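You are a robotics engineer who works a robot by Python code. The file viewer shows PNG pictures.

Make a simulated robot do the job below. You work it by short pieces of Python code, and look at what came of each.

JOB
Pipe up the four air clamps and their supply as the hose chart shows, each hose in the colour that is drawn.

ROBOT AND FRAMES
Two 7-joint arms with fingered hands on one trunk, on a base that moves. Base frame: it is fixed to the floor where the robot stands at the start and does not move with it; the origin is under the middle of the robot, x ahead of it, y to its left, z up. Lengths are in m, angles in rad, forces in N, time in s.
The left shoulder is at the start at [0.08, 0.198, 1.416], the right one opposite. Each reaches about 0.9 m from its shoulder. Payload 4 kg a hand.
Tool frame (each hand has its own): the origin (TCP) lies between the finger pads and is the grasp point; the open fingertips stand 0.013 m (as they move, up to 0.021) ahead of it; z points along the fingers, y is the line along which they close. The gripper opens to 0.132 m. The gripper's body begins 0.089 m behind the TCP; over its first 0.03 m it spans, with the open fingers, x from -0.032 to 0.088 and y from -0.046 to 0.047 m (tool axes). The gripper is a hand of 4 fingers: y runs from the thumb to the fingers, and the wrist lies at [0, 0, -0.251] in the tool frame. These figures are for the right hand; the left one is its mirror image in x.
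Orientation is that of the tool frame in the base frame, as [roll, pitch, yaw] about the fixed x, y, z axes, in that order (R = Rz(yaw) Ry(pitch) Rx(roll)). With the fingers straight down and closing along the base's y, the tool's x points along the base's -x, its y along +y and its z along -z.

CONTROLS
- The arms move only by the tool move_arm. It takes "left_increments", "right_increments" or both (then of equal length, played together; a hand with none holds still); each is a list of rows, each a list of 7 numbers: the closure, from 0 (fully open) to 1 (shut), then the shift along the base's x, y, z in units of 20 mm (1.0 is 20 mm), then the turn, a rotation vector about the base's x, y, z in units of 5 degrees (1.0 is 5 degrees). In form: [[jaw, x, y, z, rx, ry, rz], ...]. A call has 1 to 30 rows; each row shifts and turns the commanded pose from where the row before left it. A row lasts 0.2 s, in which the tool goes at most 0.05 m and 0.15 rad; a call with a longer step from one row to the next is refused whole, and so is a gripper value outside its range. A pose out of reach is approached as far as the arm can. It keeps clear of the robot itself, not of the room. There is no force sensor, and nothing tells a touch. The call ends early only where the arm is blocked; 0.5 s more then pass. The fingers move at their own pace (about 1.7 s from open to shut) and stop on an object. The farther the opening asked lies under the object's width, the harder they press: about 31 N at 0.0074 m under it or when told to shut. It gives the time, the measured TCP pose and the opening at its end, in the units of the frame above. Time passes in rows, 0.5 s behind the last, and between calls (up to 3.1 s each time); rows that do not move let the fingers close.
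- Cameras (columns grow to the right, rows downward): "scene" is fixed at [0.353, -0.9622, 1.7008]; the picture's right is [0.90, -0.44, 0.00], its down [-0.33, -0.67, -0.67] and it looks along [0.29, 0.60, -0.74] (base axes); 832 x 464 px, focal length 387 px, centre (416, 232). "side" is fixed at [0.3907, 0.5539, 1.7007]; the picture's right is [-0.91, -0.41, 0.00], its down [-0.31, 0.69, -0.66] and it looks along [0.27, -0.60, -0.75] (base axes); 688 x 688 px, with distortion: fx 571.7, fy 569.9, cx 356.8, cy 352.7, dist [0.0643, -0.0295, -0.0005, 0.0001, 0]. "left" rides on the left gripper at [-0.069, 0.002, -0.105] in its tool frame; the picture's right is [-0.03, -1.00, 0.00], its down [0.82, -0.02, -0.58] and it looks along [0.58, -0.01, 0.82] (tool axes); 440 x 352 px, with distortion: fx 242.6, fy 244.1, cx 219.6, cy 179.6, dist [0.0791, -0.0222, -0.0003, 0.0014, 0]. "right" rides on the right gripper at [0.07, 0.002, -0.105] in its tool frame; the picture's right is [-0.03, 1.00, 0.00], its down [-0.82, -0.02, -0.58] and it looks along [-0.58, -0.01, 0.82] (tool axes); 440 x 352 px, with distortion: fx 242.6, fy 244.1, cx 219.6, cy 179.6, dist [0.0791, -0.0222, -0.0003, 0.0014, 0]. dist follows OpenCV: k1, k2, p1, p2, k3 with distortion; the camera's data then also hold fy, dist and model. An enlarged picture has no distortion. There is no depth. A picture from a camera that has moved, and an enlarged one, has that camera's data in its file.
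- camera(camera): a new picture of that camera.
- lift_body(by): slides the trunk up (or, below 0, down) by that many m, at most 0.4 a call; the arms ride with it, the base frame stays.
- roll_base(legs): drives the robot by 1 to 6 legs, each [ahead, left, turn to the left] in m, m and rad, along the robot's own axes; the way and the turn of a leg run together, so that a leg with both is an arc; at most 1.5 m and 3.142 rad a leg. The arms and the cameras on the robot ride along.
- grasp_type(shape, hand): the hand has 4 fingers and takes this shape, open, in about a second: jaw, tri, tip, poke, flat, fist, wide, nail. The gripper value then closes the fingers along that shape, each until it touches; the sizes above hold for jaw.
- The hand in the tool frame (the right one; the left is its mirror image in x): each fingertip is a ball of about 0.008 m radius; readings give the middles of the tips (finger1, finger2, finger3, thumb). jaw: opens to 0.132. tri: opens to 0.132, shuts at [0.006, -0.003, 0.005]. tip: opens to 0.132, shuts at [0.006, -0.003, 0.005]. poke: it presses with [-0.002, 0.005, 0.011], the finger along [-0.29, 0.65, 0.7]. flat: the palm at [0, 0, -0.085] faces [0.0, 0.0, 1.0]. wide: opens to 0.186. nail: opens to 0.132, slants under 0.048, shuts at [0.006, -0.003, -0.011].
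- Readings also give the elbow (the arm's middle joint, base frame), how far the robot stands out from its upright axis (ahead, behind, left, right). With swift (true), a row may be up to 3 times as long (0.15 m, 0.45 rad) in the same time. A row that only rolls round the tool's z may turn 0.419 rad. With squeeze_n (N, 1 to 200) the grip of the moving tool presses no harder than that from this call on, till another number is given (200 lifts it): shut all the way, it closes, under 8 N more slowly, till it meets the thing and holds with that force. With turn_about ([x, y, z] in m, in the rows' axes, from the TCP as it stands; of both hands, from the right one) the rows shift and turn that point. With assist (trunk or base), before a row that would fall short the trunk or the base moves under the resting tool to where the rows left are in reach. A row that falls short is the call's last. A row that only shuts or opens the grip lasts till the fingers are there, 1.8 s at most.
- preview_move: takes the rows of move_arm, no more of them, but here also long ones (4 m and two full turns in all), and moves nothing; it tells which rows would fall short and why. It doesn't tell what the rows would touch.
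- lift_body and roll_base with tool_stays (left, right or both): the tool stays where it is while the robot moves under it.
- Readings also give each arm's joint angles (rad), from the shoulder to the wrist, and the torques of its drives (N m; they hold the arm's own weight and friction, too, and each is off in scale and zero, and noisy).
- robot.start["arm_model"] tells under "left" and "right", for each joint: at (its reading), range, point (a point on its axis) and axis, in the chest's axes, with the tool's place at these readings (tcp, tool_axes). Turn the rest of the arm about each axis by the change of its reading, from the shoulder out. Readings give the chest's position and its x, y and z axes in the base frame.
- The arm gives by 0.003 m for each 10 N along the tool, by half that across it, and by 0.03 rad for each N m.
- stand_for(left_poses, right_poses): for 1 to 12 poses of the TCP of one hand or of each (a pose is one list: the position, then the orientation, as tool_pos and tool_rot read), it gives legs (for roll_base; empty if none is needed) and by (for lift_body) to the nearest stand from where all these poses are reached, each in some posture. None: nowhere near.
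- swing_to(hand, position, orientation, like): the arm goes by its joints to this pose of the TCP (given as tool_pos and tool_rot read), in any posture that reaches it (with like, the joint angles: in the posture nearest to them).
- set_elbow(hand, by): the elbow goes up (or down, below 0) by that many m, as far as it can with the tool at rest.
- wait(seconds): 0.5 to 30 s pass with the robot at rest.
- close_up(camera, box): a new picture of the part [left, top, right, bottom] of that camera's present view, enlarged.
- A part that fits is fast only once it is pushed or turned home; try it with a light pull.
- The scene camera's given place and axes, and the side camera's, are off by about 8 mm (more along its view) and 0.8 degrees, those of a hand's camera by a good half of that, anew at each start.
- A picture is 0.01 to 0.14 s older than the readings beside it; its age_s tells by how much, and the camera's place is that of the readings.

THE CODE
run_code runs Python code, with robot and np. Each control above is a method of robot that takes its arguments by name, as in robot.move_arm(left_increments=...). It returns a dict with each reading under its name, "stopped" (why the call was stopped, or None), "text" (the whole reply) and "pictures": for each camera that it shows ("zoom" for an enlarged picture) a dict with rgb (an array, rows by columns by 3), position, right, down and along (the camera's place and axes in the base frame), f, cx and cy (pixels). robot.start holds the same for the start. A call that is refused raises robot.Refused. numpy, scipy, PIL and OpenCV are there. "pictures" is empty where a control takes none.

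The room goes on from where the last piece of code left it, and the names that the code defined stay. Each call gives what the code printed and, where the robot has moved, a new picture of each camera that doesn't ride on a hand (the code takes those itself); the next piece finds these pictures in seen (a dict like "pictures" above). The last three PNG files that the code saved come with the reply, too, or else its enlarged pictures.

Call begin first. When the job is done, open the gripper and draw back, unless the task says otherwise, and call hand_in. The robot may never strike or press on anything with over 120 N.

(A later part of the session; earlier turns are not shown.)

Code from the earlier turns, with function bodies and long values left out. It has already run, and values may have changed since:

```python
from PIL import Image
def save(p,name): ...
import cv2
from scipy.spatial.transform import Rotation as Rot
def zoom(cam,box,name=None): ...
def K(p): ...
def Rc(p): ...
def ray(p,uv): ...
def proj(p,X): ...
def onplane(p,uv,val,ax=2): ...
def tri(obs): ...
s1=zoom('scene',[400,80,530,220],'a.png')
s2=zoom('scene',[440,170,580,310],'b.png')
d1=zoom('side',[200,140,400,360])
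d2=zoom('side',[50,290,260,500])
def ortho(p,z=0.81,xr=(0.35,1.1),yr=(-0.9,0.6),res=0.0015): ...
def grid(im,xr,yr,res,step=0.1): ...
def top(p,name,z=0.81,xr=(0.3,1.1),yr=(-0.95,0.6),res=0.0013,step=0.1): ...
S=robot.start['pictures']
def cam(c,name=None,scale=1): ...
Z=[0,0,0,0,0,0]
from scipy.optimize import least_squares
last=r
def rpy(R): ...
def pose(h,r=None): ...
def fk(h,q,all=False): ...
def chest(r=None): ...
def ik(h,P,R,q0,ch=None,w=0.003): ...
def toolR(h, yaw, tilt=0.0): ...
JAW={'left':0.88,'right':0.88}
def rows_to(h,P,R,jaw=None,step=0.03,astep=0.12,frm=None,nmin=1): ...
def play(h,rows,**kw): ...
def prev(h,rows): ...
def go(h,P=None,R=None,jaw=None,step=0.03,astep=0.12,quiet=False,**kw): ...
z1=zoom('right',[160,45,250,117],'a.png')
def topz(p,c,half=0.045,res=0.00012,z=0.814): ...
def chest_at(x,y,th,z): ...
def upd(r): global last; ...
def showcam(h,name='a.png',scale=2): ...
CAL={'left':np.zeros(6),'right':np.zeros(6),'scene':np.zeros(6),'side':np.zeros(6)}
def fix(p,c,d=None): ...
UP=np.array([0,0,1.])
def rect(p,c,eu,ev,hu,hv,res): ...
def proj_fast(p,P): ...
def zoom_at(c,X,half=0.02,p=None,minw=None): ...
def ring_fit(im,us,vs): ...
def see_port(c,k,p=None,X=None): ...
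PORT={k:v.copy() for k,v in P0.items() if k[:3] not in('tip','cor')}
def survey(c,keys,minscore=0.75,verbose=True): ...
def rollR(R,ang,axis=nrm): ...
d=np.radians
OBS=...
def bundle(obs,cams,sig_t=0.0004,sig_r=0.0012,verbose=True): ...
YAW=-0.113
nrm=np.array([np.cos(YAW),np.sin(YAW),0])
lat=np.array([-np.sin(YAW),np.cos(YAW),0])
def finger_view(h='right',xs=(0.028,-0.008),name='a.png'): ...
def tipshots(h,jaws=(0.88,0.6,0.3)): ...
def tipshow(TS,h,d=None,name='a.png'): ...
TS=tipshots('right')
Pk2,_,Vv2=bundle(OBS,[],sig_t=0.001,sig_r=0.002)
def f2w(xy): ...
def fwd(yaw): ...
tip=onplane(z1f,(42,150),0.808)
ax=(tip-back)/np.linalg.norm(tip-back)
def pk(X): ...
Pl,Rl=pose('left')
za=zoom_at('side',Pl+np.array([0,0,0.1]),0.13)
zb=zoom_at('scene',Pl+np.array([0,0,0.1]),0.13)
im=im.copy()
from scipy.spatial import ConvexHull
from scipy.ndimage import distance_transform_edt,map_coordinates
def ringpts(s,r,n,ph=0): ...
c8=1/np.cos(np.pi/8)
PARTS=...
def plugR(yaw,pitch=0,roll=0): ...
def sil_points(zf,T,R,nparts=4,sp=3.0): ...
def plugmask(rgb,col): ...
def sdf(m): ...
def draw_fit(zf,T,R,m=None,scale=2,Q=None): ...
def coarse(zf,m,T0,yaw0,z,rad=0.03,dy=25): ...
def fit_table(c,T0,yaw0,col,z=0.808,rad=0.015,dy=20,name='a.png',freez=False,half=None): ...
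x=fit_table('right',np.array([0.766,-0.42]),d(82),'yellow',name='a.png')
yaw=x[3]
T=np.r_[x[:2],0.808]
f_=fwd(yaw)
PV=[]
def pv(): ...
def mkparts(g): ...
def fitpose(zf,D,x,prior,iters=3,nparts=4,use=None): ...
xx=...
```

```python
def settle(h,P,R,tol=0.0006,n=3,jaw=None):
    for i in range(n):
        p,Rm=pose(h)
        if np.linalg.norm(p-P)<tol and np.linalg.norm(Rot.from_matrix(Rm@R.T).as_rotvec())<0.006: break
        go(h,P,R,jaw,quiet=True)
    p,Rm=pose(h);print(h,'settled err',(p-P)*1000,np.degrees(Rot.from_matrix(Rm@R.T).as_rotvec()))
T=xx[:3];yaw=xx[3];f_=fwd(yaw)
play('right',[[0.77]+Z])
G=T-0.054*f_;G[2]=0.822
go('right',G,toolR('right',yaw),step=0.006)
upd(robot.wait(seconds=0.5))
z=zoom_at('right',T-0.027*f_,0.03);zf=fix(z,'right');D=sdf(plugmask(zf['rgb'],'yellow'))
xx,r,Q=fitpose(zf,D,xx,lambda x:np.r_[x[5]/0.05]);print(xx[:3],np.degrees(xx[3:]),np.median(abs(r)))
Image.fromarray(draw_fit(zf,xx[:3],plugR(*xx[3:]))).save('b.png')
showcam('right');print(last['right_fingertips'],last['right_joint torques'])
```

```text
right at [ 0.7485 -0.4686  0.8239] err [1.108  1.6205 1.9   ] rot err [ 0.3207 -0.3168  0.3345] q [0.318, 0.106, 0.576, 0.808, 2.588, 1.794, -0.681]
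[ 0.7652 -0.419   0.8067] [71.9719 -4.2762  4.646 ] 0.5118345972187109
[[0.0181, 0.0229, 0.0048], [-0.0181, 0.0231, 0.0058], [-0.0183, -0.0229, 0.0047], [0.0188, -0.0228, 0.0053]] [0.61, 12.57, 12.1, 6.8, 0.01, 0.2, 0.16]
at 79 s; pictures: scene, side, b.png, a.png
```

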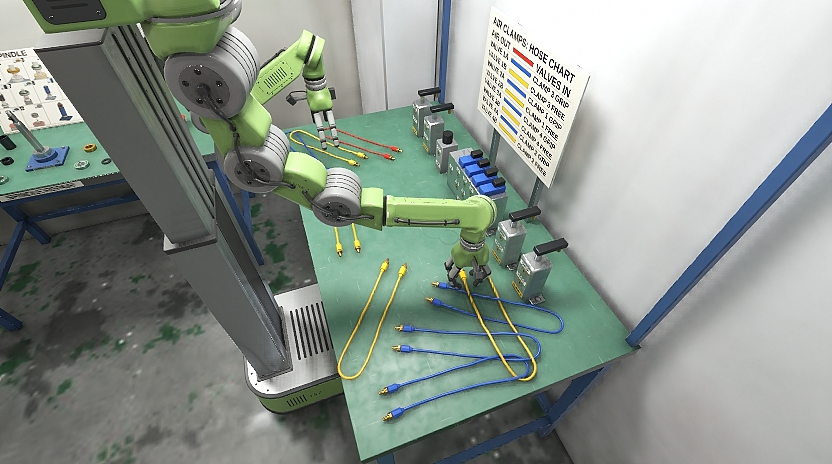

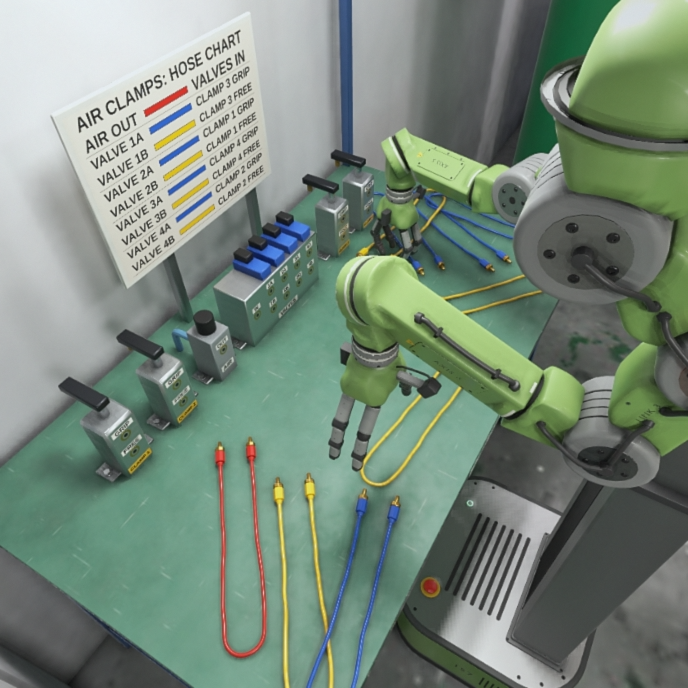

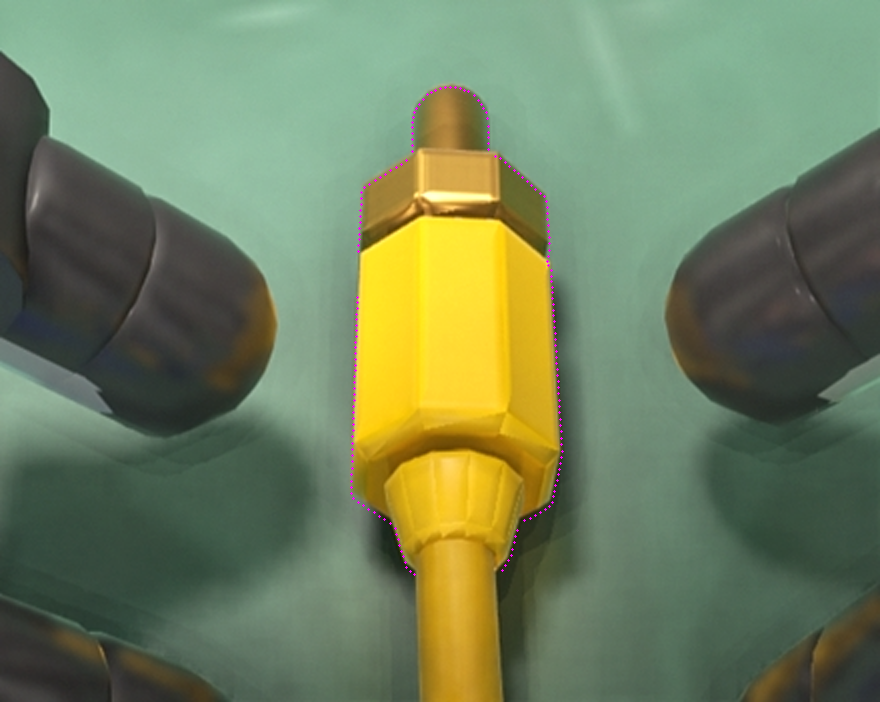

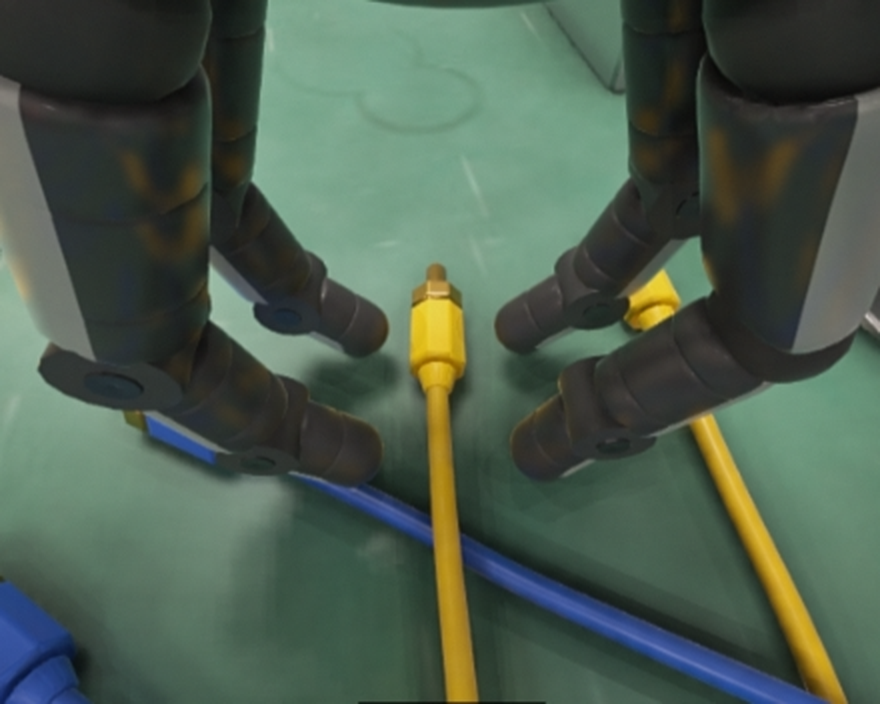

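```python
def unflip(u,v,s=2): return (439.5-(u+.5)/s+0.0,351.5-(v+.5)/s+0.0)
p=fix(cam('right'),'right');Pt,Rt=pose('right')
T=xx[:3];yaw=xx[3];f_=fwd(yaw);l_=np.cross(UP,f_)
for uv in [(300,474),(350,493),(400,518),(430,533)]:
    X=onplane(p,unflip(*uv),0.803);print(-(X-T)@f_*1000,(X-T)@l_*1000)
```

```text
70.56976758866348 36.26157415569227
75.85050498465928 22.67423508173094
82.30704065199782 9.547754059124836
85.9700186944125 2.0158500162172728
at 79 s; pictures: none, as the robot has not moved
```

```python
R=toolR('right',yaw)
play('right',[[0.81]+Z]*2)
G=T-0.046*f_;G[2]=0.822
go('right',G,R,step=0.005)
G[2]=0.8148
go('right',G,R,step=0.003)
print(last['right_fingertips'],last['right_joint torques'])
G=T-0.054*f_;G[2]=0.8148
go('right',G,R,step=0.003)
print(last['right_fingertips'],last['right_joint torques'])
def inhand(h,col,x0=None,name='b.png',verbose=True):
    Pt,Rt=pose(h);sg=-1 if h=='right' else 1
    fw=sg*Rt[:,0];yw=np.arctan2(fw[1],fw[0])
    if x0 is None: x0=np.r_[Pt+Rt@np.array([sg*0.054,0,0.006]),yw,np.arcsin(fw[2]),0]
    z=zoom_at(h,x0[:3]-0.027*plugR(*x0[3:])[:,0],0.027);zf=fix(z,h);m=plugmask(zf['rgb'],col);D=sdf(m)
    x,r,Q=fitpose(zf,D,x0,lambda x:np.r_[x[5]/0.05],iters=4)
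    Rp=plugR(*x[3:]);tl=Rt.T@(x[:3]-Pt);al=Rt.T@Rp[:,0]
    s=(sg*tl[0]-0.018)/(sg*al[0]);pin=tl-s*al
    if verbose: print('tip',x[:3],'ypr',np.degrees(x[3:]),'| in tool: tip',tl*1000,'pinch s %.1f y %.1f z %.1f'%(s*1000,pin[1]*1000,pin[2]*1000),'med %.2f inl %.2f'%(np.median(abs(r)),np.mean(abs(r)<1.3)))
    if name: Image.fromarray(draw_fit(zf,x[:3],Rp)).save(name)
    return x
xx=inhand('right','yellow',xx)
showcam('right')
```

```text
right at [ 0.7504 -0.4639  0.8216] err [-0.5422 -1.1488 -0.4   ] rot err [-0.2284  0.0392 -0.2609] q [0.298, 0.113, 0.567, 0.805, 2.581, 1.789, -0.642]
right at [ 0.7508 -0.4629  0.8148] err [-0.1422 -0.1488  0.    ] rot err [-0.0986  0.0676  0.1974] q [0.297, 0.127, 0.546, 0.792, 2.594, 1.763, -0.635]
[[0.0183, 0.0199, 0.0051], [-0.0182, 0.0206, 0.0053], [-0.0179, -0.0195, 0.0048], [0.0182, -0.0203, 0.005]] [0.4, 12.56, 11.71, 6.74, 0.04, 0.14, 0.19]
right at [ 0.7492 -0.4691  0.8141] err [ 0.7337  1.2584 -0.7   ] rot err [ 0.3166 -0.1381  0.1973] q [0.316, 0.131, 0.545, 0.789, 2.602, 1.763, -0.656]
[[0.0183, 0.0199, 0.0051], [-0.0182, 0.0206, 0.0053], [-0.0173, -0.0214, 0.0053], [0.0182, -0.0203, 0.005]] [0.27, 12.6, 11.99, 7.04, -0.03, 0.2, 0.19]
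tip [ 0.7648 -0.4176  0.8068] ypr [71.9155 -3.2377  5.4752] | in tool: tip [-53.7302   0.8687   7.576 ] pinch s 35.8 y 1.0 z 5.3 med 0.55 inl 0.87
at 83 s; pictures: scene, side, b.png, a.png
```

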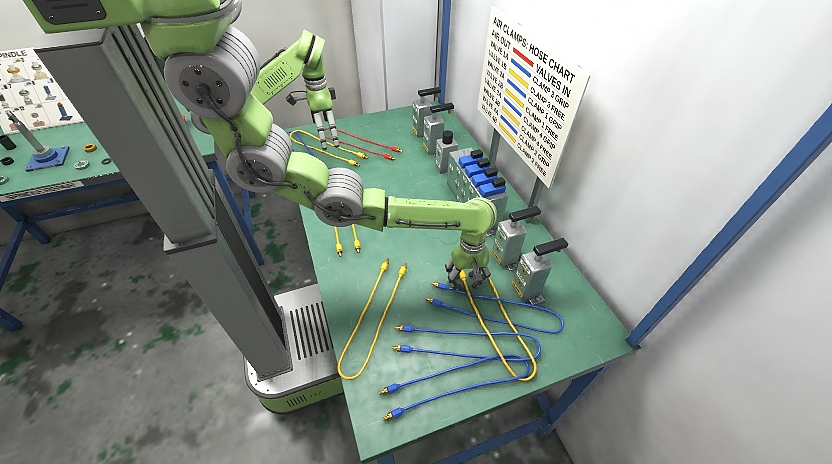

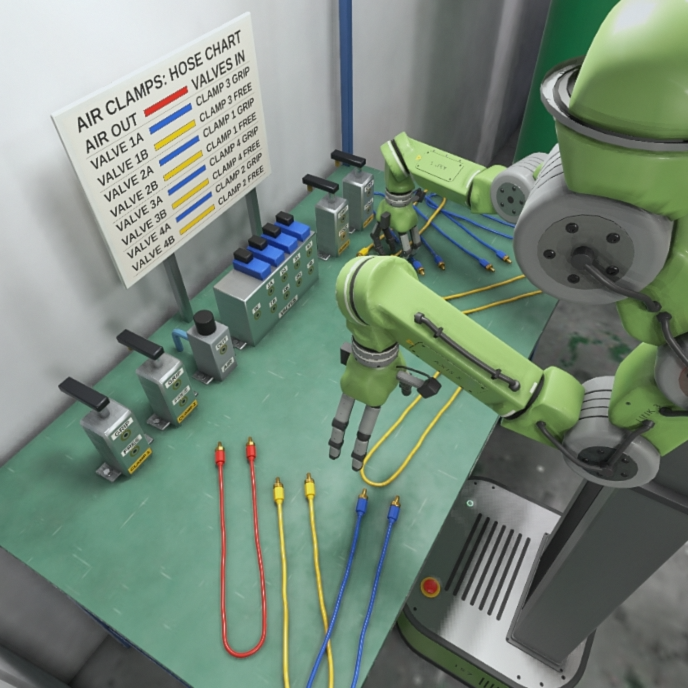

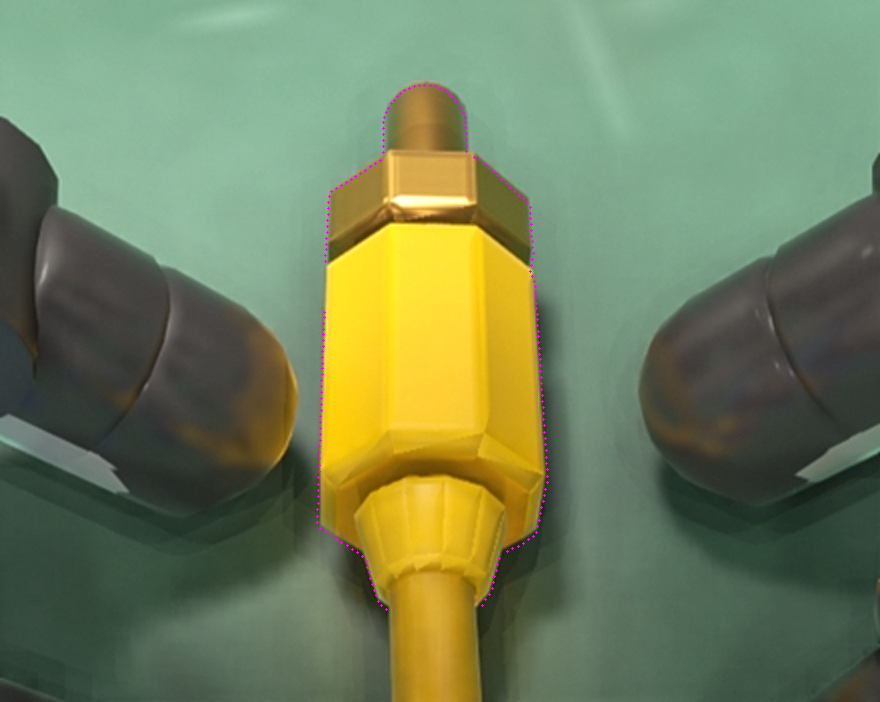

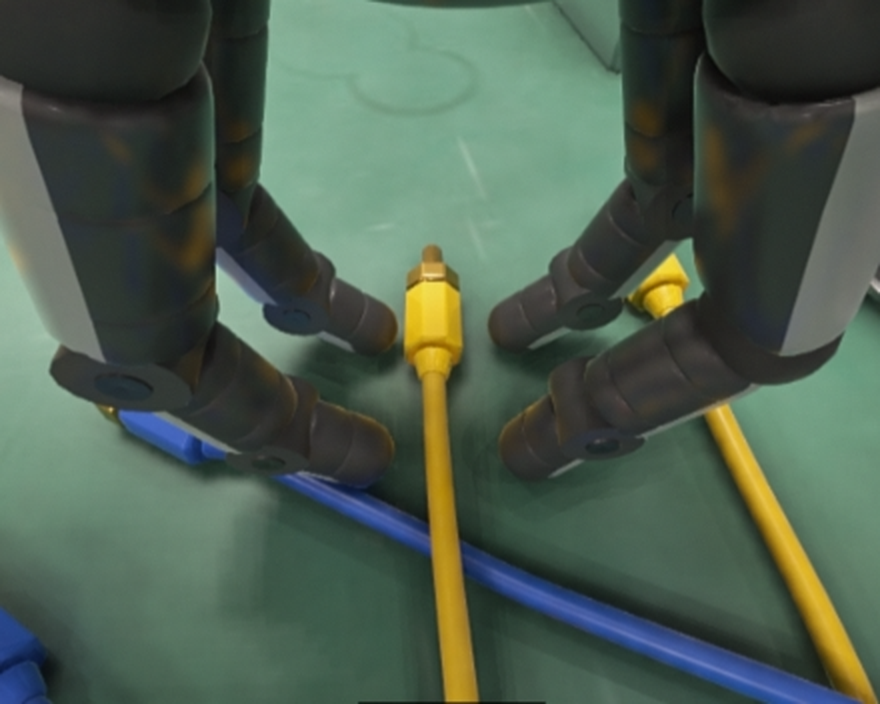

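```python
def nudge(h,dv,w=(0,0,0),jaw=None,n=1,**kw):
    jaw=JAW[h] if jaw is None else jaw
    return play(h,[[jaw]+list(np.array(dv)/n/0.02)+list(np.degrees(np.array(w,float))/n/5)]*n,**kw)
nudge('right',l_*0.0015)
play('right',[[0.87]+Z]*2+[[0.92]+Z]*2+[[1.0]+Z]*3)
print(last['right_fingertips'],last['right_gripper_width'])
inhand('right','yellow',None,'b.png')
nudge('right',UP*0.04,n=6)
upd(robot.wait(seconds=0.5))
print(last['right_fingertips'],last['right_gripper_width'])
xx=inhand('right','yellow',None,'c.png')
showcam('right')
```

```text
[[0.0184, 0.0081, 0.0022], [-0.0185, 0.0116, 0.0041], [-0.0179, -0.012, 0.0039], [0.0186, -0.0097, 0.003]] 0.0121
tip [ 0.7658 -0.4191  0.8069] ypr [72.3376 -5.2543  2.3039] | in tool: tip [-52.5428  -0.1338   8.3131] pinch s 34.7 y -0.2 z 4.9 med 1.01 inl 0.60
[[0.0184, 0.0081, 0.0022], [-0.0185, 0.0116, 0.0041], [-0.0179, -0.012, 0.0039], [0.0186, -0.0097, 0.003]] 0.0121
tip [ 0.7668 -0.416   0.846 ] ypr [72.2895 -4.1619  2.8738] | in tool: tip [-56.0571  -1.1984   9.0327] pinch s 38.2 y -1.3 z 6.0 med 0.65 inl 0.67
at 88 s; pictures: scene, side, b.png, c.png, a.png
```

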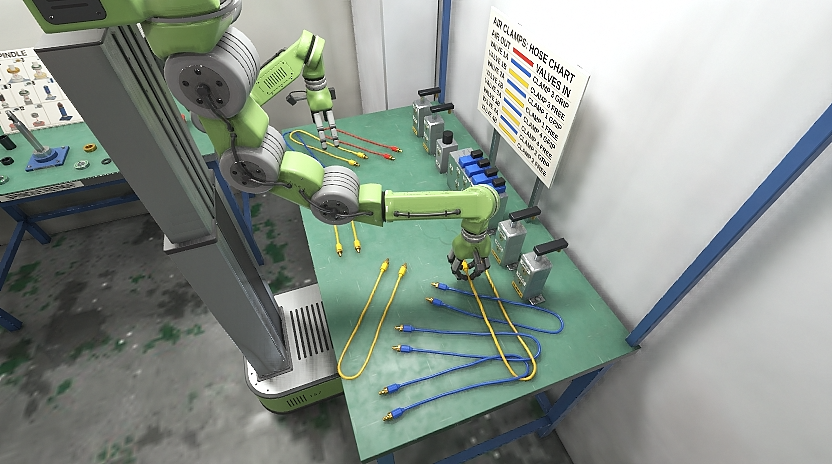

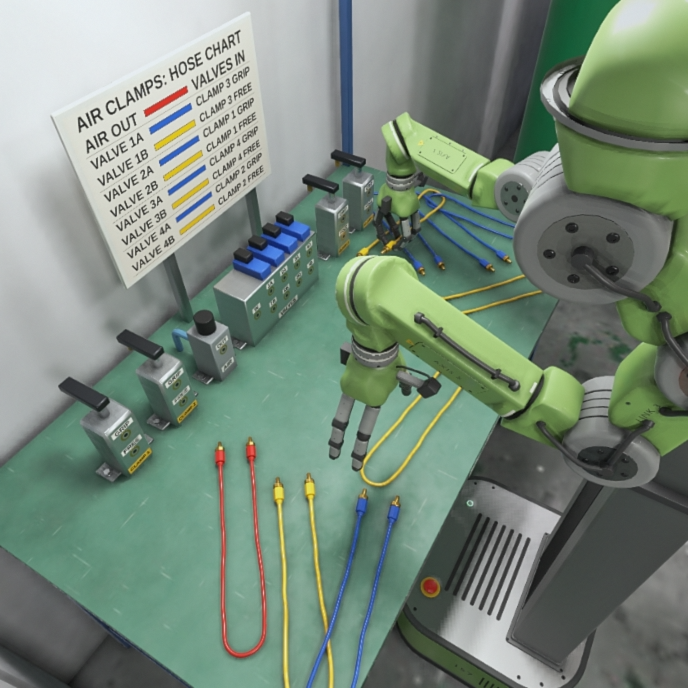

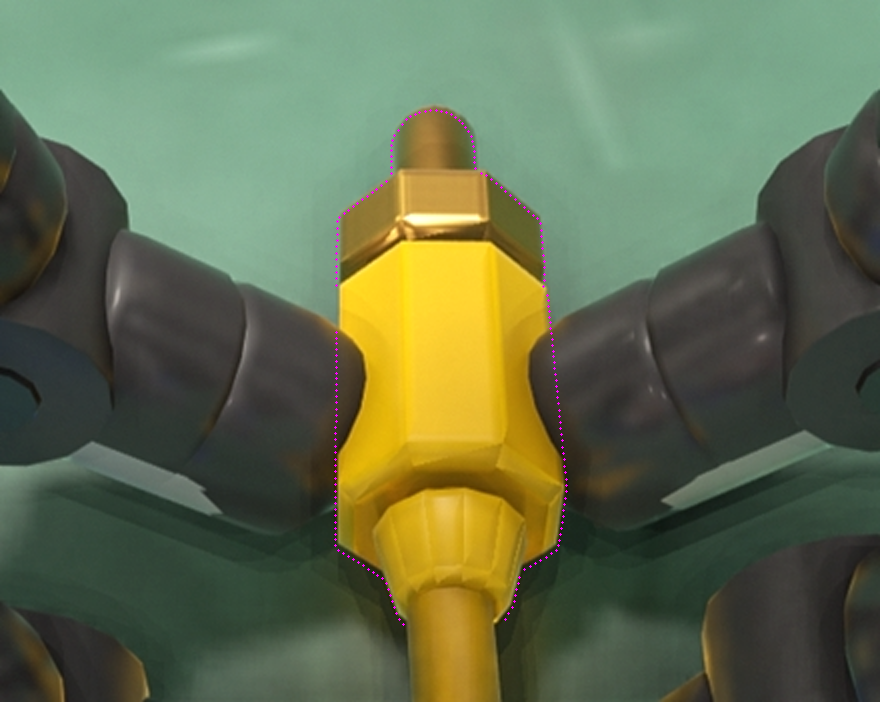

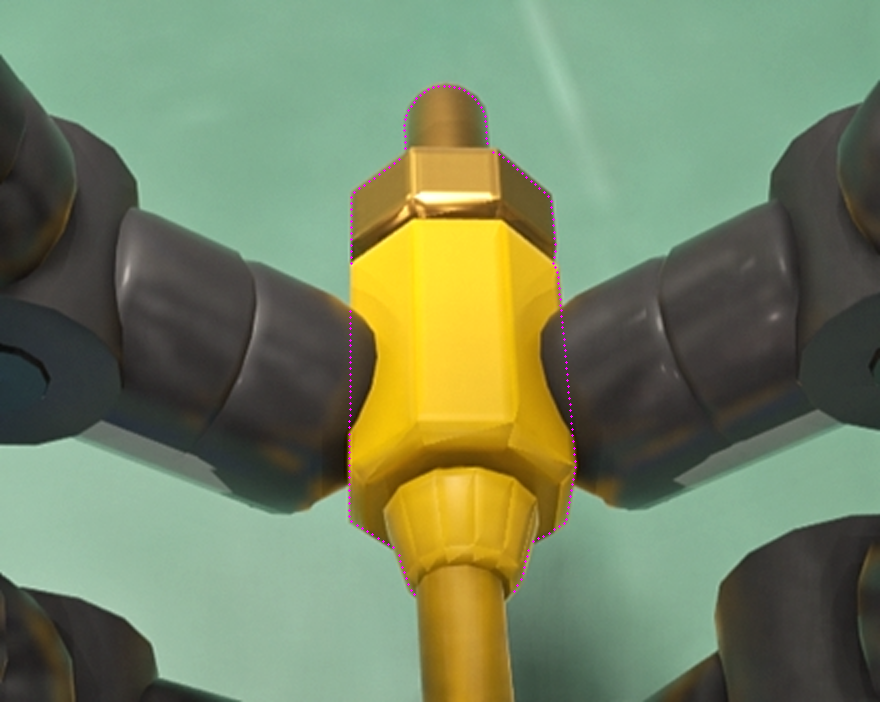

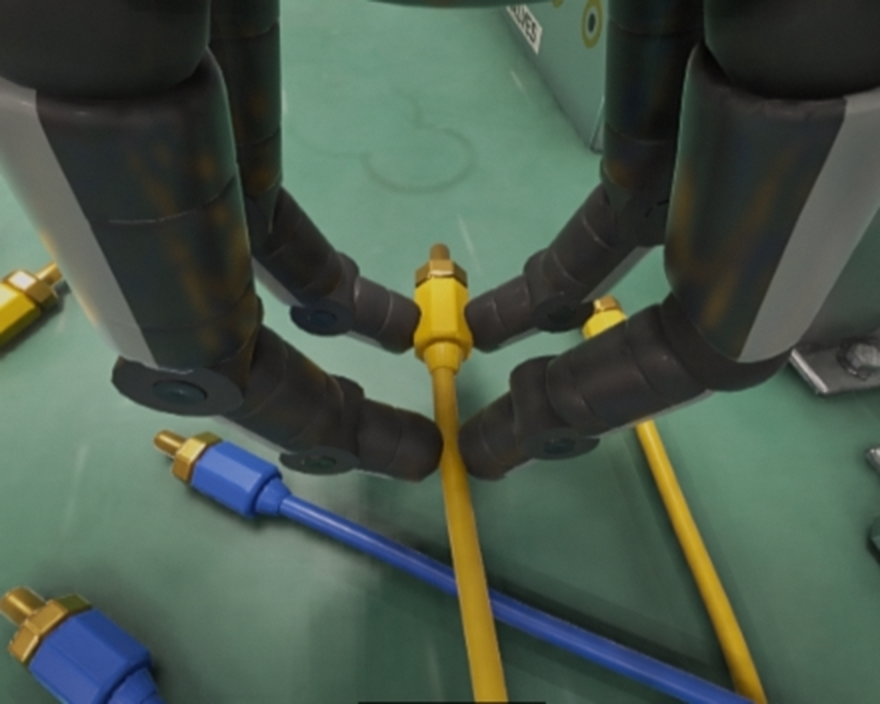

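```python
GN=['rp','tipr','tipl','s1','cn','afn','s2a','s2b','s3a','s3','afe','rc1','sc1','rc2','sc2']
G0=np.array([3.5,1.6,1.9,13.8,1.0,8.0,20.6,23.0,42.7,44.0,6.8,5.5,44.0,4.1,50.2])
def mkparts(g):
    rp,tipr,tipl,s1,cn,afn,s2a,s2b,s3a,s3,afe,rc1,sc1,rc2,sc2=g;s2=21.7;o=np.pi/8
    return [np.vstack([ringpts(0,rp-tipr,20),ringpts(0.3*tipl,rp-0.3*tipr,20),ringpts(tipl,rp,20),ringpts(s1+.7,rp,20)]),
 np.vstack([ringpts(s1,(afn-cn)*c8,8,o),ringpts(s1+cn,afn*c8,8,o),ringpts(s2a,afn*c8,8,o),ringpts(s2,(afn-1)*c8,8,o)]),
 np.vstack([ringpts(s2,6.8*c8,8,o),ringpts(s2b,8*c8,8,o),ringpts(s3a,8*c8,8,o),ringpts(s3,afe*c8,8,o)]),
 np.vstack([ringpts(sc1,rc1,12),ringpts(sc2,rc2,12),ringpts(sc2+.8,3.2,12)]),
 np.vstack([ringpts(sc2,3,12),ringpts(75,3,12)])]
def samples(zf,x,parts,nparts=4,sp=3.0):
    T=x[:3];R=plugR(*x[3:6]);hs=[];off=np.cumsum([0]+[len(P) for P in parts])
    for P in parts:
        uv=proj_fast(zf,T+P@R.T);hs.append((uv,ConvexHull(uv)))
    A=[];B=[];Tt=[];N=[]
    for i,(uv,H) in enumerate(hs[:nparts]):
        v=H.vertices
        for a,b in zip(v,np.roll(v,-1)):
            e=uv[b]-uv[a];L=np.linalg.norm(e)
            if L<1: continue
            n=max(1,int(round(L/sp)));t=(np.arange(n)+.5)/n
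            q=uv[a]+t[:,None]*e;keep=np.ones(n,bool)
            for j,(_,H2) in enumerate(hs):
                if j!=i: keep&=(q@H2.equations[:,:2].T+H2.equations[:,2]).max(1)>1.5
            k=keep.sum();A+=[a+off[i]]*k;B+=[b+off[i]]*k;Tt+=list(t[keep]);N+=[np.array([e[1],-e[0]])/L]*k
    return np.array(A),np.array(B),np.array(Tt),np.array(N)
def lerp(parts,A,B,t):
    V=np.vstack(parts);return V[A]+t[:,None]*(V[B]-V[A])
def find_edges(img,uv,N,w):
    ts=np.arange(-w-1,w+1.01,0.25);Tn=np.c_[-N[:,1],N[:,0]]
    prof=0
    for o in(-1,0,1):
        pts=uv[:,None,:]+ts[None,:,None]*N[:,None,:]+o*Tn[:,None,:]
        prof=prof+cv2.remap(img,pts[...,0].astype(np.float32),pts[...,1].astype(np.float32),cv2.INTER_CUBIC,borderMode=cv2.BORDER_REPLICATE)/3
    g=np.linalg.norm(prof[:,8:]-prof[:,:-8],axis=2);tt=ts[4:-4]
    gw=g*np.exp(-0.5*(tt/(w*0.9))**2)
    k=gw.argmax(1);out=np.zeros(len(uv));st=np.zeros(len(uv))
    for i,kk in enumerate(k):
        a,b=max(0,kk-5),min(len(tt),kk+6);ww=np.clip(g[i,a:b]-0.6*g[i,kk],0,None)
        out[i]=(ww@tt[a:b])/max(ww.sum(),1e-9);st[i]=g[i,kk]
    return out,st
def edge_obs(zf,x,parts,w,fingers=None,smin=-1):
    img=zf['rgb'].astype(np.float32)
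    A,B,t,N=samples(zf,x,parts);Q=lerp(parts,A,B,t);X=x[:3]+Q@plugR(*x[3:6]).T;uv=proj_fast(zf,X)
    Hh,Ww=img.shape[:2];ok=(uv[:,0]>3)&(uv[:,0]<Ww-4)&(uv[:,1]>3)&(uv[:,1]<Hh-4)&(-Q[:,0]*1000>smin)
    if fingers is not None:
        v=X-zf['position'];v/=np.linalg.norm(v,axis=1)[:,None]
        for F in fingers:
            dF=F-zf['position'];ok&=np.linalg.norm(np.cross(v,dF),axis=1)>0.0088
    o,st=find_edges(img,uv,N,w);ok&=st>10
    return A[ok],B[ok],t[ok],N[ok],(uv+o[:,None]*N)[ok]
def edge_res(zf,x,parts,E):
    A,B,t,N,U=E
    return ((proj_fast(zf,x[:3]+lerp(parts,A,B,t)@plugR(*x[3:6]).T)-U)*N).sum(1)
def rob(r,fs): return np.sign(r)*fs*np.sqrt(np.log1p((r/fs)**2))
def edgefit(zf,x,prior=lambda x:[x[5]/0.1],fingers=None,ws=(5,3,2,2),smin=-1):
    for w in ws:
        E=edge_obs(zf,x,PARTS,w,fingers,smin)
        s=least_squares(lambda x:np.r_[rob(edge_res(zf,x,PARTS,E),max(0.5,w/4)),prior(x)],x,x_scale=[1e-3]*3+[0.03]*3,max_nfev=20);x=s.x
    r=edge_res(zf,x,PARTS,E)
    sd=np.sqrt(np.diag(np.linalg.inv(s.jac.T@s.jac)))*0.7
    return x,r,lerp(PARTS,*E[:3]),sd
PARTS=mkparts(G0)
Pt,Rt=pose('right');FT=[Pt+Rt@np.array(t_) for t_ in last['right_fingertips']]
zh=zoom_at('right',xx[:3]-0.027*plugR(*xx[3:])[:,0],0.027)
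VW=[(fix(z1,'right'),np.r_[tip,np.arctan2(ax[1],ax[0]),0,0],None),
    (fix(PV[0],'right'),np.r_[0.7669,-0.4179,0.806,d([71.95,-4.9,4])],None),
    (fix(PV[1],'right'),np.r_[0.7651,-0.4201,0.8013,d([71.5,-3,4])],None),
    (fix(PV[2],'right'),np.r_[0.7638,-0.4188,0.8056,d([72.3,-4.4,4])],None),
    (fix(zh,'right'),xx,FT)]
XS=[]
for zf,x0,F in VW:
    x_,r,Q,sd=edgefit(zf,x0,fingers=F);XS.append(x_);print(x_[:3],np.degrees(x_[3:]),'med %.2f'%np.median(abs(r)),len(r),sd[:3]*1000)
g=G0.copy()
for it in range(3):
    Es=[edge_obs(zf,x_,mkparts(g),2.5,F) for (zf,_,F),x_ in zip(VW,XS)]
    def f(y):
        parts=mkparts(y[:len(G0)]);out=[(y[:len(G0)]-G0)/0.5]
        for i,((zf,_,F),E) in enumerate(zip(VW,Es)):
            x_=y[len(G0)+6*i:len(G0)+6*i+6];out+=[rob(edge_res(zf,x_,parts,E),0.6),[x_[5]/0.1]]
            if i==0: out.append([x_[4]/0.005])
        return np.concatenate(out)
    s=least_squares(f,np.r_[g,np.concatenate(XS)],x_scale=[0.3]*len(G0)+([1e-3]*3+[0.03]*3)*len(VW),max_nfev=20)
    g=s.x[:len(G0)];XS=list(s.x[len(G0):].reshape(-1,6))
print(dict(zip(GN,np.round(g,2))))
PARTS=mkparts(g);ims=[]
for (zf,_,F),x0 in zip(VW,XS):
    x_,r,Q,sd=edgefit(zf,x0,fingers=F,ws=(2,2));print(x_[:3],np.degrees(x_[3:]),'med %.2f'%np.median(abs(r)),len(r),sd[:3]*1000,np.degrees(sd[3:]))
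    ims.append(draw_fit(zf,x_[:3],plugR(*x_[3:]),Q=Q))
Image.fromarray(ims[0]).save('a.png');Image.fromarray(ims[-1]).save('b.png')
print(Rt.T@(x_[:3]-Pt))
```

```text
[ 0.4702 -0.2359  0.8063] [-101.4648   -2.2155    1.7209] med 0.24 254 [0.0524 0.0323 0.2499]
[ 0.767  -0.4167  0.8047] [71.8768 -3.8285  3.9994] med 0.12 218 [0.0307 0.0917 0.1429]
[ 0.765  -0.4204  0.8027] [71.5788 -6.2156  3.8131] med 0.16 162 [0.0375 0.0637 0.3691]
[ 0.7642 -0.4181  0.8049] [71.9698 -4.1687  3.2347] med 0.15 203 [0.041  0.0962 0.1129]
[ 0.7666 -0.4168  0.847 ] [72.0589 -4.4348  2.506 ] med 0.24 118 [0.0613 0.1597 0.1347]
{'rp': np.float64(3.54), 'tipr': np.float64(1.91), 'tipl': np.float64(1.73), 's1': np.float64(13.59), 'cn': np.float64(1.26), 'afn': np.float64(7.99), 's2a': np.float64(20.45), 's2b': np.float64(23.0), 's3a': np.float64(43.24), 's3': np.float64(44.53), 'afe': np.float64(6.83), 'rc1': np.float64(6.01), 'sc1': np.float64(44.14), 'rc2': np.float64(4.07), 'sc2': np.float64(50.92)}
[ 0.4706 -0.2365  0.8043] [-102.0098    0.2925   -4.9671] med 0.22 259 [0.0463 0.0294 0.2152] [0.0855 0.3896 0.6293]
[ 0.7671 -0.4161  0.8036] [71.9889 -5.1299  4.0799] med 0.12 220 [0.0293 0.0869 0.1306] [0.041  0.187  0.3317]
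[ 0.7649 -0.4204  0.8035] [71.7369 -5.329   3.4226] med 0.14 165 [0.0362 0.0683 0.3716] [0.0743 0.454  0.5746]
[ 0.7645 -0.4172  0.8038] [71.9745 -4.6301  4.1888] med 0.09 204 [0.0473 0.1339 0.1424] [0.0389 0.1895 0.3242]
[ 0.7669 -0.4161  0.8462] [72.0499 -4.9063  2.3954] med 0.14 116 [0.0602 0.1511 0.1303] [0.0558 0.1828 0.4804]
[-0.056  -0.0013  0.0088]
at 88 s; pictures: a.png, b.png
```

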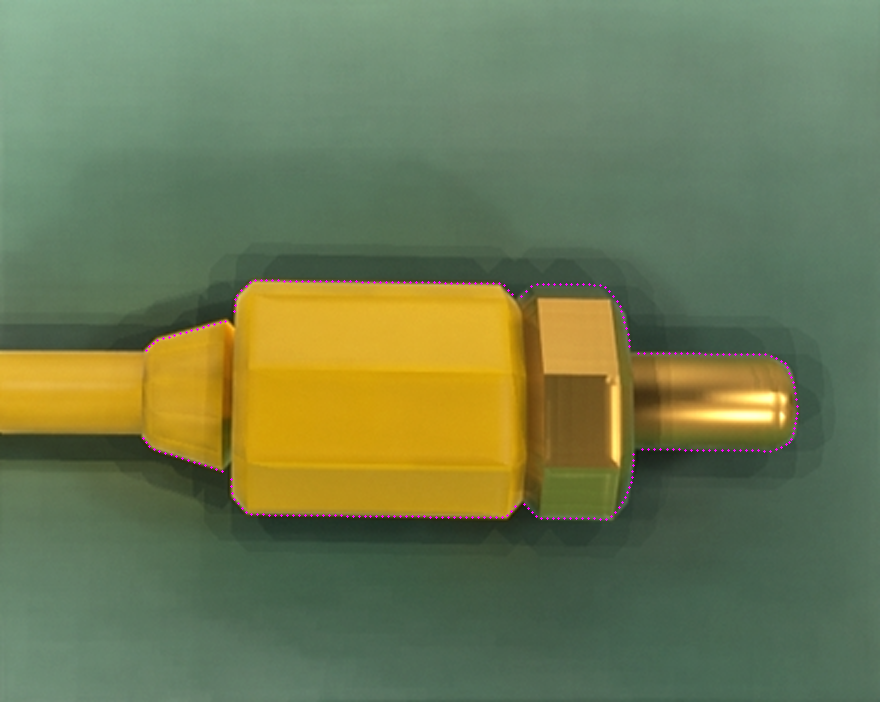

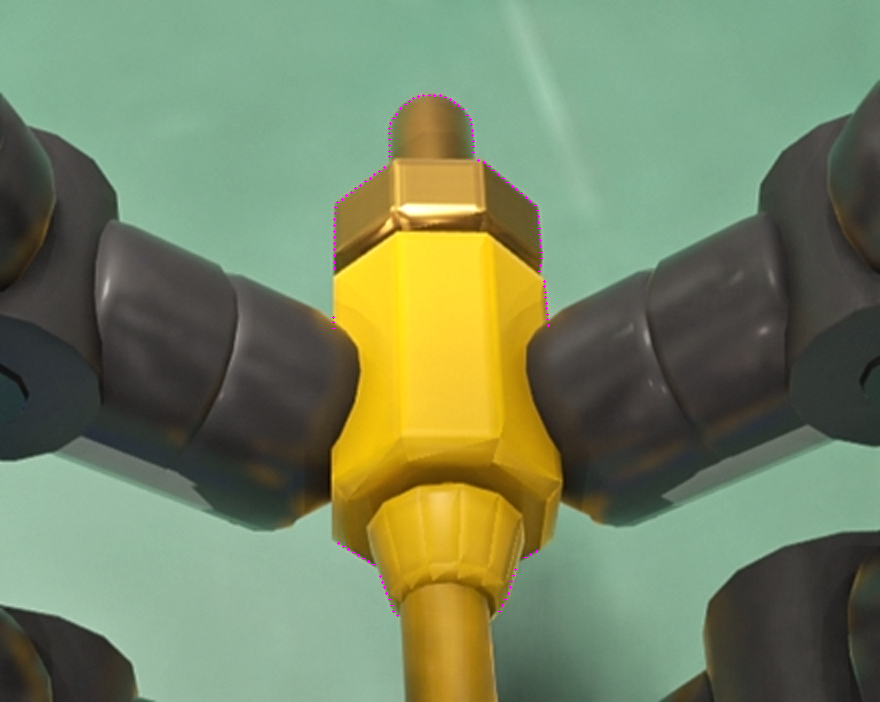

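```python
PARTS=[P*0.982 for P in mkparts(g)]
for (zf,_,F),x0 in zip(VW,XS):
    x0=x0.copy();x0[:3]=zf['position']+(x0[:3]-zf['position'])*0.982
    x_,r,Q,sd=edgefit(zf,x0,fingers=F,ws=(2,2));print(x_[:3],np.degrees(x_[3:]),'med %.2f'%np.median(abs(r)))
print(Rt.T@(x_[:3]-Pt)*1000)
xx=x_
def ring_edges(zf,X,radii=(0.0105,0.0068),w=3,skip=None):
    a=np.arange(0,2*np.pi,2*np.pi/96);out=[]
    img=zf['rgb'].astype(np.float32);Hh,Ww=img.shape[:2]
    for rr in radii:
        dirs=np.cos(a)[:,None]*lat+np.sin(a)[:,None]*UP
        uv=proj_fast(zf,X+rr*dirs);tn=np.roll(uv,-1,0)-np.roll(uv,1,0);N=np.c_[tn[:,1],-tn[:,0]];N/=np.linalg.norm(N,axis=1)[:,None]
        if ((uv-uv.mean(0))*N).sum()<0:N=-N
        o,st=find_edges(img,uv,N,w)
        U=uv+o[:,None]*N
        # keep only edges with olive on the ring's side and not on the other
        sg=-1 if rr>0.009 else 1
        def px(q): return cv2.remap(img,q[None,:,0].astype(np.float32),q[None,:,1].astype(np.float32),cv2.INTER_LINEAR,borderMode=cv2.BORDER_REPLICATE)[0]+1
        ci=px(U+sg*4.5*N);co=px(U-sg*3.5*N)
        ok=(st>8)&(ci[:,2]/ci[:,1]<0.6)&(co[:,2]/co[:,1]>0.68)&(co[:,1]>0.8*ci[:,1])&(co[:,2]<1.2*co[:,1])&(co[:,0]<1.3*co[:,1])&(uv[:,0]>3)&(uv[:,0]<Ww-4)&(uv[:,1]>3)&(uv[:,1]<Hh-4)
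        out.append((dirs[ok],N[ok],U[ok]))
    return out
RS=[]
for o in OBS:
    if o['k']=='IN': continue
    zf=fix(o['z'],'right',CAL['right']+Vv2[('right',o['view'])]);X=Pk2[o['k']]
    E=ring_edges(zf,X)
    if min(len(e[0]) for e in E)<70: continue
    def f(y): return np.concatenate([rob(((proj_fast(zf,X+y[0]*lat+y[1]*UP+y[2+i]*e[0])-e[2])*e[1]).sum(1),0.5) for i,e in enumerate(E)])
    s=least_squares(f,[0,0,0.0105,0.0068],x_scale=1e-4);RS.append(np.r_[s.x*1000,np.linalg.norm(X-zf['position'])])
RS=np.array(RS);print(len(RS),RS.mean(0),RS.std(0));print(np.polyfit(RS[:,4],RS[:,2],1),np.polyfit(RS[:,4],RS[:,3],1))
```

```text
[ 0.47   -0.2356  0.8079] [-102.0098    0.2925   -4.9671] med 0.22
[ 0.7667 -0.4181  0.8068] [71.9889 -5.1299  4.0799] med 0.12
[ 0.7648 -0.4209  0.8063] [71.7369 -5.329   3.4226] med 0.14
[ 0.7638 -0.4193  0.8063] [71.9745 -4.6301  4.1888] med 0.09
[ 0.7662 -0.4181  0.8483] [72.0499 -4.9063  2.3954] med 0.14
[-53.8135  -1.2586   6.7403]
66 [ 0.0047 -0.0239 10.5099  6.5996  0.2441] [0.0255 0.0268 0.0127 0.0036 0.0403]
[ 0.003  10.5092] [0.0383 6.5903]
at 88 s; pictures: none, as the robot has not moved
```

```python
RO,RI=0.01051,0.0066
def port3d(h,k,p=None,X=None,verbose=False):
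    X=(PORT[k] if X is None else X).copy()
    z=zoom_at(h,X,0.017,p);zf=fix(z,h)
    im,us,vs=rect(zf,X,-lat,-UP,0.02,0.02,0.0001)
    o=ring_fit(im,us,vs)
    if o is not None and o[1]>0.35: X=X-lat*o[0][0]-UP*o[0][1]
    for w in (5,3,2):
        E=ring_edges(zf,X,(RO,RI),w)
        def f(y): return np.concatenate([rob(((proj_fast(zf,y+rr*e[0])-e[2])*e[1]).sum(1),max(0.4,w/5)) for rr,e in zip((RO,RI),E) if len(e[0])]+[[(y-PORT[k])@nrm/0.004]])
        s=least_squares(f,X,x_scale=1e-4);X=s.x
    sd=np.sqrt(np.diag(np.linalg.inv(s.jac.T@s.jac)))*0.3
    info=dict(n=[len(e[0]) for e in E],sd=sd,zf=zf,E=E,med=np.median(abs(s.fun)))
    return X,info
HELD={}
def held_pose(h):
    Pt,Rt=pose(h);tl,Rl=HELD[h];e=Rot.from_matrix(Rt@Rl).as_euler('xyz')
    return np.r_[Pt+Rt@tl,e[2],-e[1],e[0]]
def set_held(h,x):
    Pt,Rt=pose(h);HELD[h]=(Rt.T@(x[:3]-Pt),Rt.T@plugR(*x[3:]))
def inhand(h,x0=None,p=None,name=None,verbose=True,ws=(7,5,3,2,2),smin=-1,update=True):
    Pt,Rt=pose(h);sg=-1 if h=='right' else 1
    if x0 is None: x0=held_pose(h)
    FT=[Pt+Rt@np.array(t_) for t_ in last[h+'_fingertips']]
    z=zoom_at(h,x0[:3]-0.025*plugR(*x0[3:])[:,0],0.026,p);zf=fix(z,h)
    x,r,Q,sd=edgefit(zf,x0,prior=lambda x:[(x[5]-x0[5])/0.1],fingers=FT,ws=ws,smin=smin)
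    Rp=plugR(*x[3:]);tl=Rt.T@(x[:3]-Pt);al=Rt.T@Rp[:,0]
    s=(sg*tl[0]-0.018)/(sg*al[0]);pin=tl-s*al
    if verbose: print('plug ypr',np.round(np.degrees(x[3:]),1),'in tool tip',np.round(tl*1000,1),'pinch s %.1f y %.1f z %.1f'%(s*1000,pin[1]*1000,pin[2]*1000),'relpitch %.1f'%np.degrees(-np.arcsin(al[2])),'med %.2f n %d'%(np.median(abs(r)),len(r)))
    im=draw_fit(zf,x[:3],Rp,Q=Q)
    if name: Image.fromarray(im).save(name)
    if update: set_held(h,x)
    global LASTFIT;LASTFIT=dict(im=im,med=np.median(abs(r)),n=len(r),s=s,pin=pin,zf=zf)
    return x
def tool_for(h,Ttip,pitch=0.0,yaw=None):
    # tool pose that puts the held plug's tip at Ttip, along the port axis, hand kept unrolled
    yaw=YAW if yaw is None else yaw
    tl,Rl=HELD[h];al=Rl[:,0];sg=-1 if h=='right' else 1
    def f(y):
        a=toolR(h,y[0],y[1])@al;return [np.arctan2(a[1],a[0])-yaw,np.arcsin(a[2])-pitch]
    y=least_squares(f,[yaw,0]).x;R=toolR(h,*y)
    return Ttip-R@tl,R
def pn(v): return np.round(np.array([v@nrm,v@lat,v[2]])*1000,2)
set_held('right',xx)
P1,R1=tool_for('right',PORT['3B']-0.025*nrm)
go('right',np.array([0.76,-0.36,0.87]),toolR('right',d(40)),step=0.015,astep=0.08)
go('right',P1-0.03*nrm+0.005*UP,R1,step=0.015,astep=0.08)
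go('right',P1,R1,step=0.01)
upd(robot.wait(seconds=0.5))
p=showcam('right')
xx=inhand('right',p=p,name='b.png')
X,info=port3d('right','3B',p);print(pn(X-PORT['3B']),info['n'],info['sd']*1000,'tip-port',pn(xx[:3]-X))
```

```text
right at [ 0.7589 -0.3587  0.8709] err [-1.1  1.3  0.9] rot err [ 0.0625  0.4253 -0.3182] q [0.07, -0.026, 0.675, 1.012, 2.454, 2.049, 0.016]
right at [ 0.7831 -0.2428  0.8562] err [ 0.8761 -1.5835 -0.4975] rot err [-0.3132  0.0712  0.0501] q [-0.213, 0.03, 0.506, 1.122, 2.503, 1.908, 1.173]
right at [ 0.8114 -0.2449  0.8497] err [-0.6325 -0.3007 -1.9975] rot err [0.2139 0.0707 0.2699] q [-0.197, 0.157, 0.44, 1.012, 2.546, 1.838, 1.192]
plug ypr [-5.2 -1.6  3.1] in tool tip [-46.9  -0.6   0.6] pinch s 29.1 y -1.1 z -2.8 relpitch -6.7 med 0.55 n 78
[-0.63 -1.17 -0.14] [96, 96] [0.0708 0.0105 0.0475] tip-port [-32.34   1.66   3.68]
at 95 s; pictures: scene, side, a.png, b.png
```

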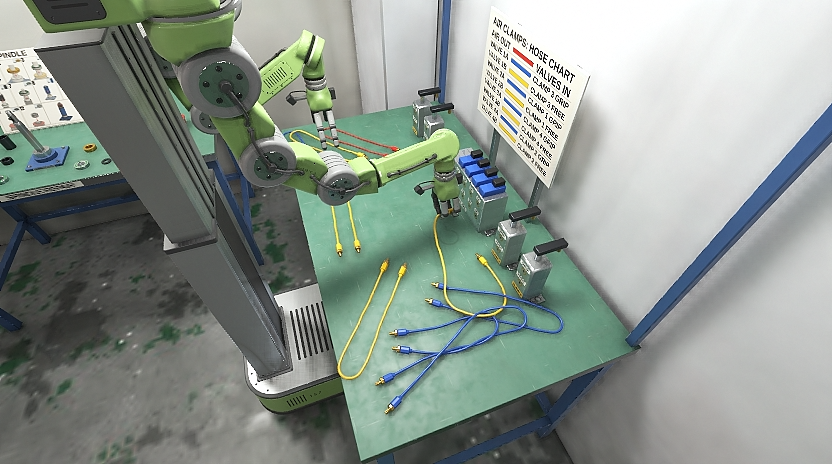

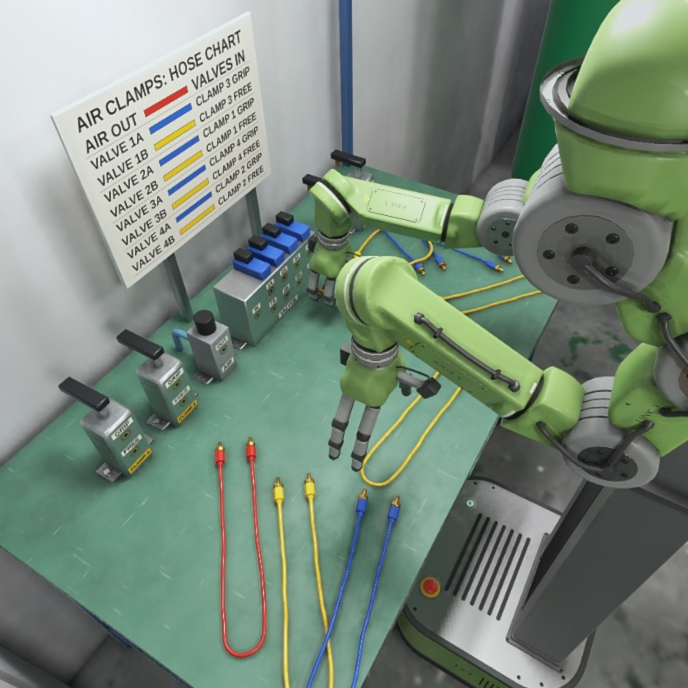

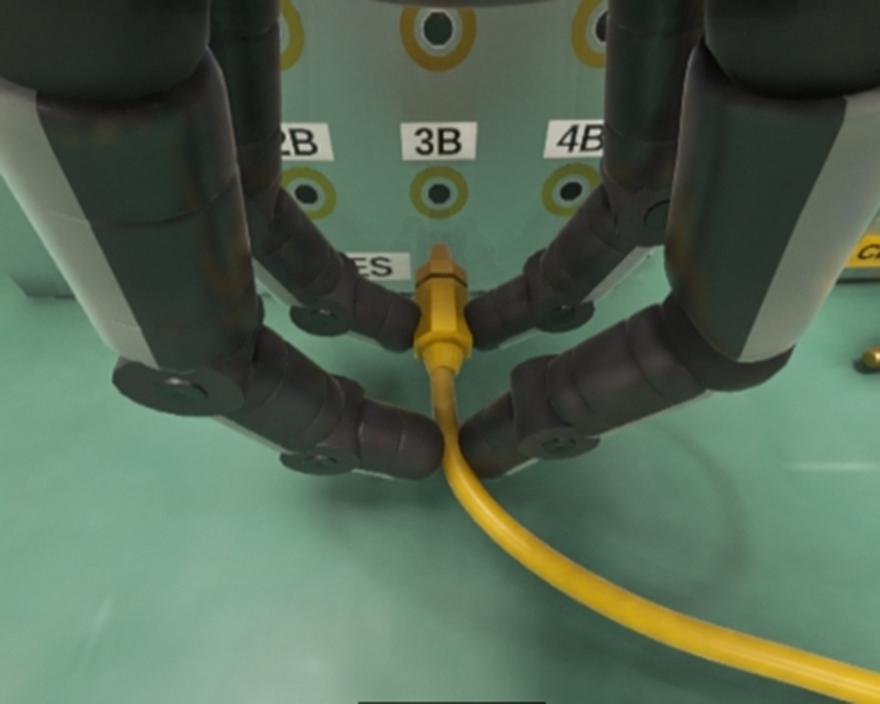

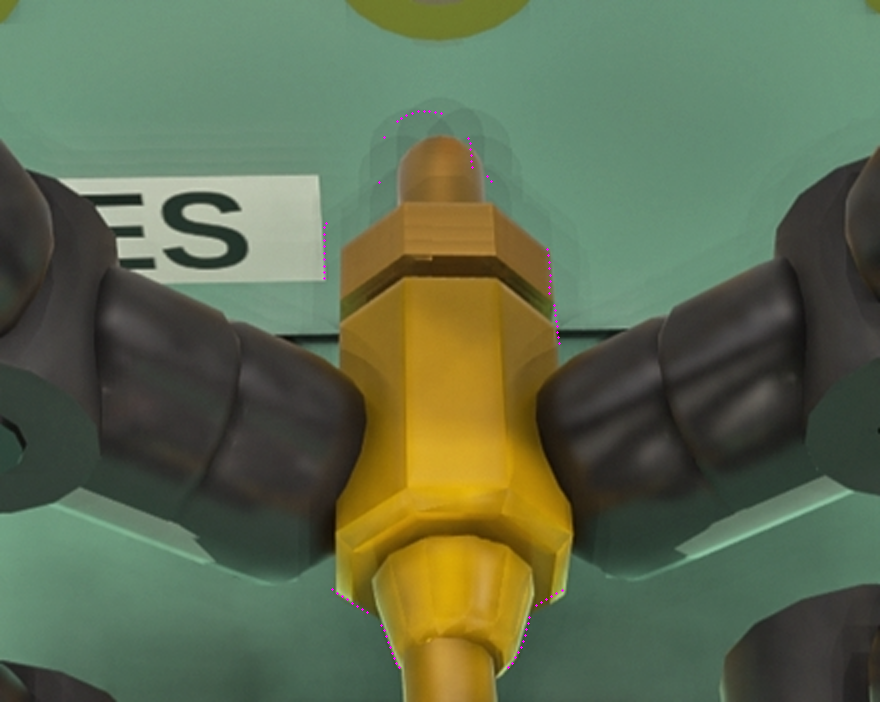

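```python
def rel(h,p,r=None):
    Pt,Rt=pose(h,r);return Rt.T@(p['position']-Pt)*1000,(Rc(p)@Rt)
for h in('right','left'):
    a,b=rel(h,S[h],robot.start);print(h,a,b.ravel())
r=robot.camera(camera='right');print(r.keys());p=r['pictures']['right'];a,b=rel('right',p);print(a,b.ravel(),p['position'],r.get('right_tool_pos'),last['right_tool_pos'])
z=zoom('right',[100,100,200,200]);print(z['position'],z['along'],p['along'])
print(rel('right',TS[0]['z'],{'right_tool_pos':TS[0]['Pt'],'right_tool_rot':rpy(TS[0]['Rt'])})[0])
print(Rt.T@(zh['position']-Pt)*1000)
```

```text
right [  69.4102    2.8037 -105.8597] [-0.0252  0.9997 -0.0016 -0.8152 -0.0214 -0.5786 -0.5785 -0.0133  0.8155]
left [ -71.181     1.8053 -106.113 ] [-0.0251 -0.9997  0.0013  0.8174 -0.0212 -0.5756  0.5753 -0.0133  0.8177]
dict_keys(['stopped', 'text', 'taken', 'pictures'])
[  69.8827    2.5778 -105.4994] [-0.0261  0.9996  0.0011 -0.8158 -0.0206 -0.578  -0.5777 -0.0161  0.8162] [ 0.7331 -0.2343  0.9486] None [0.8115, -0.2449, 0.8498]
[ 0.7331 -0.2343  0.9486] [ 0.6436 -0.0821 -0.761 ] [ 0.6436 -0.0821 -0.761 ]
[  68.7381    3.6858 -105.1335]
[  67.9604    2.5579 -106.4112]
at 95 s; pictures: 265_zoom.png
```

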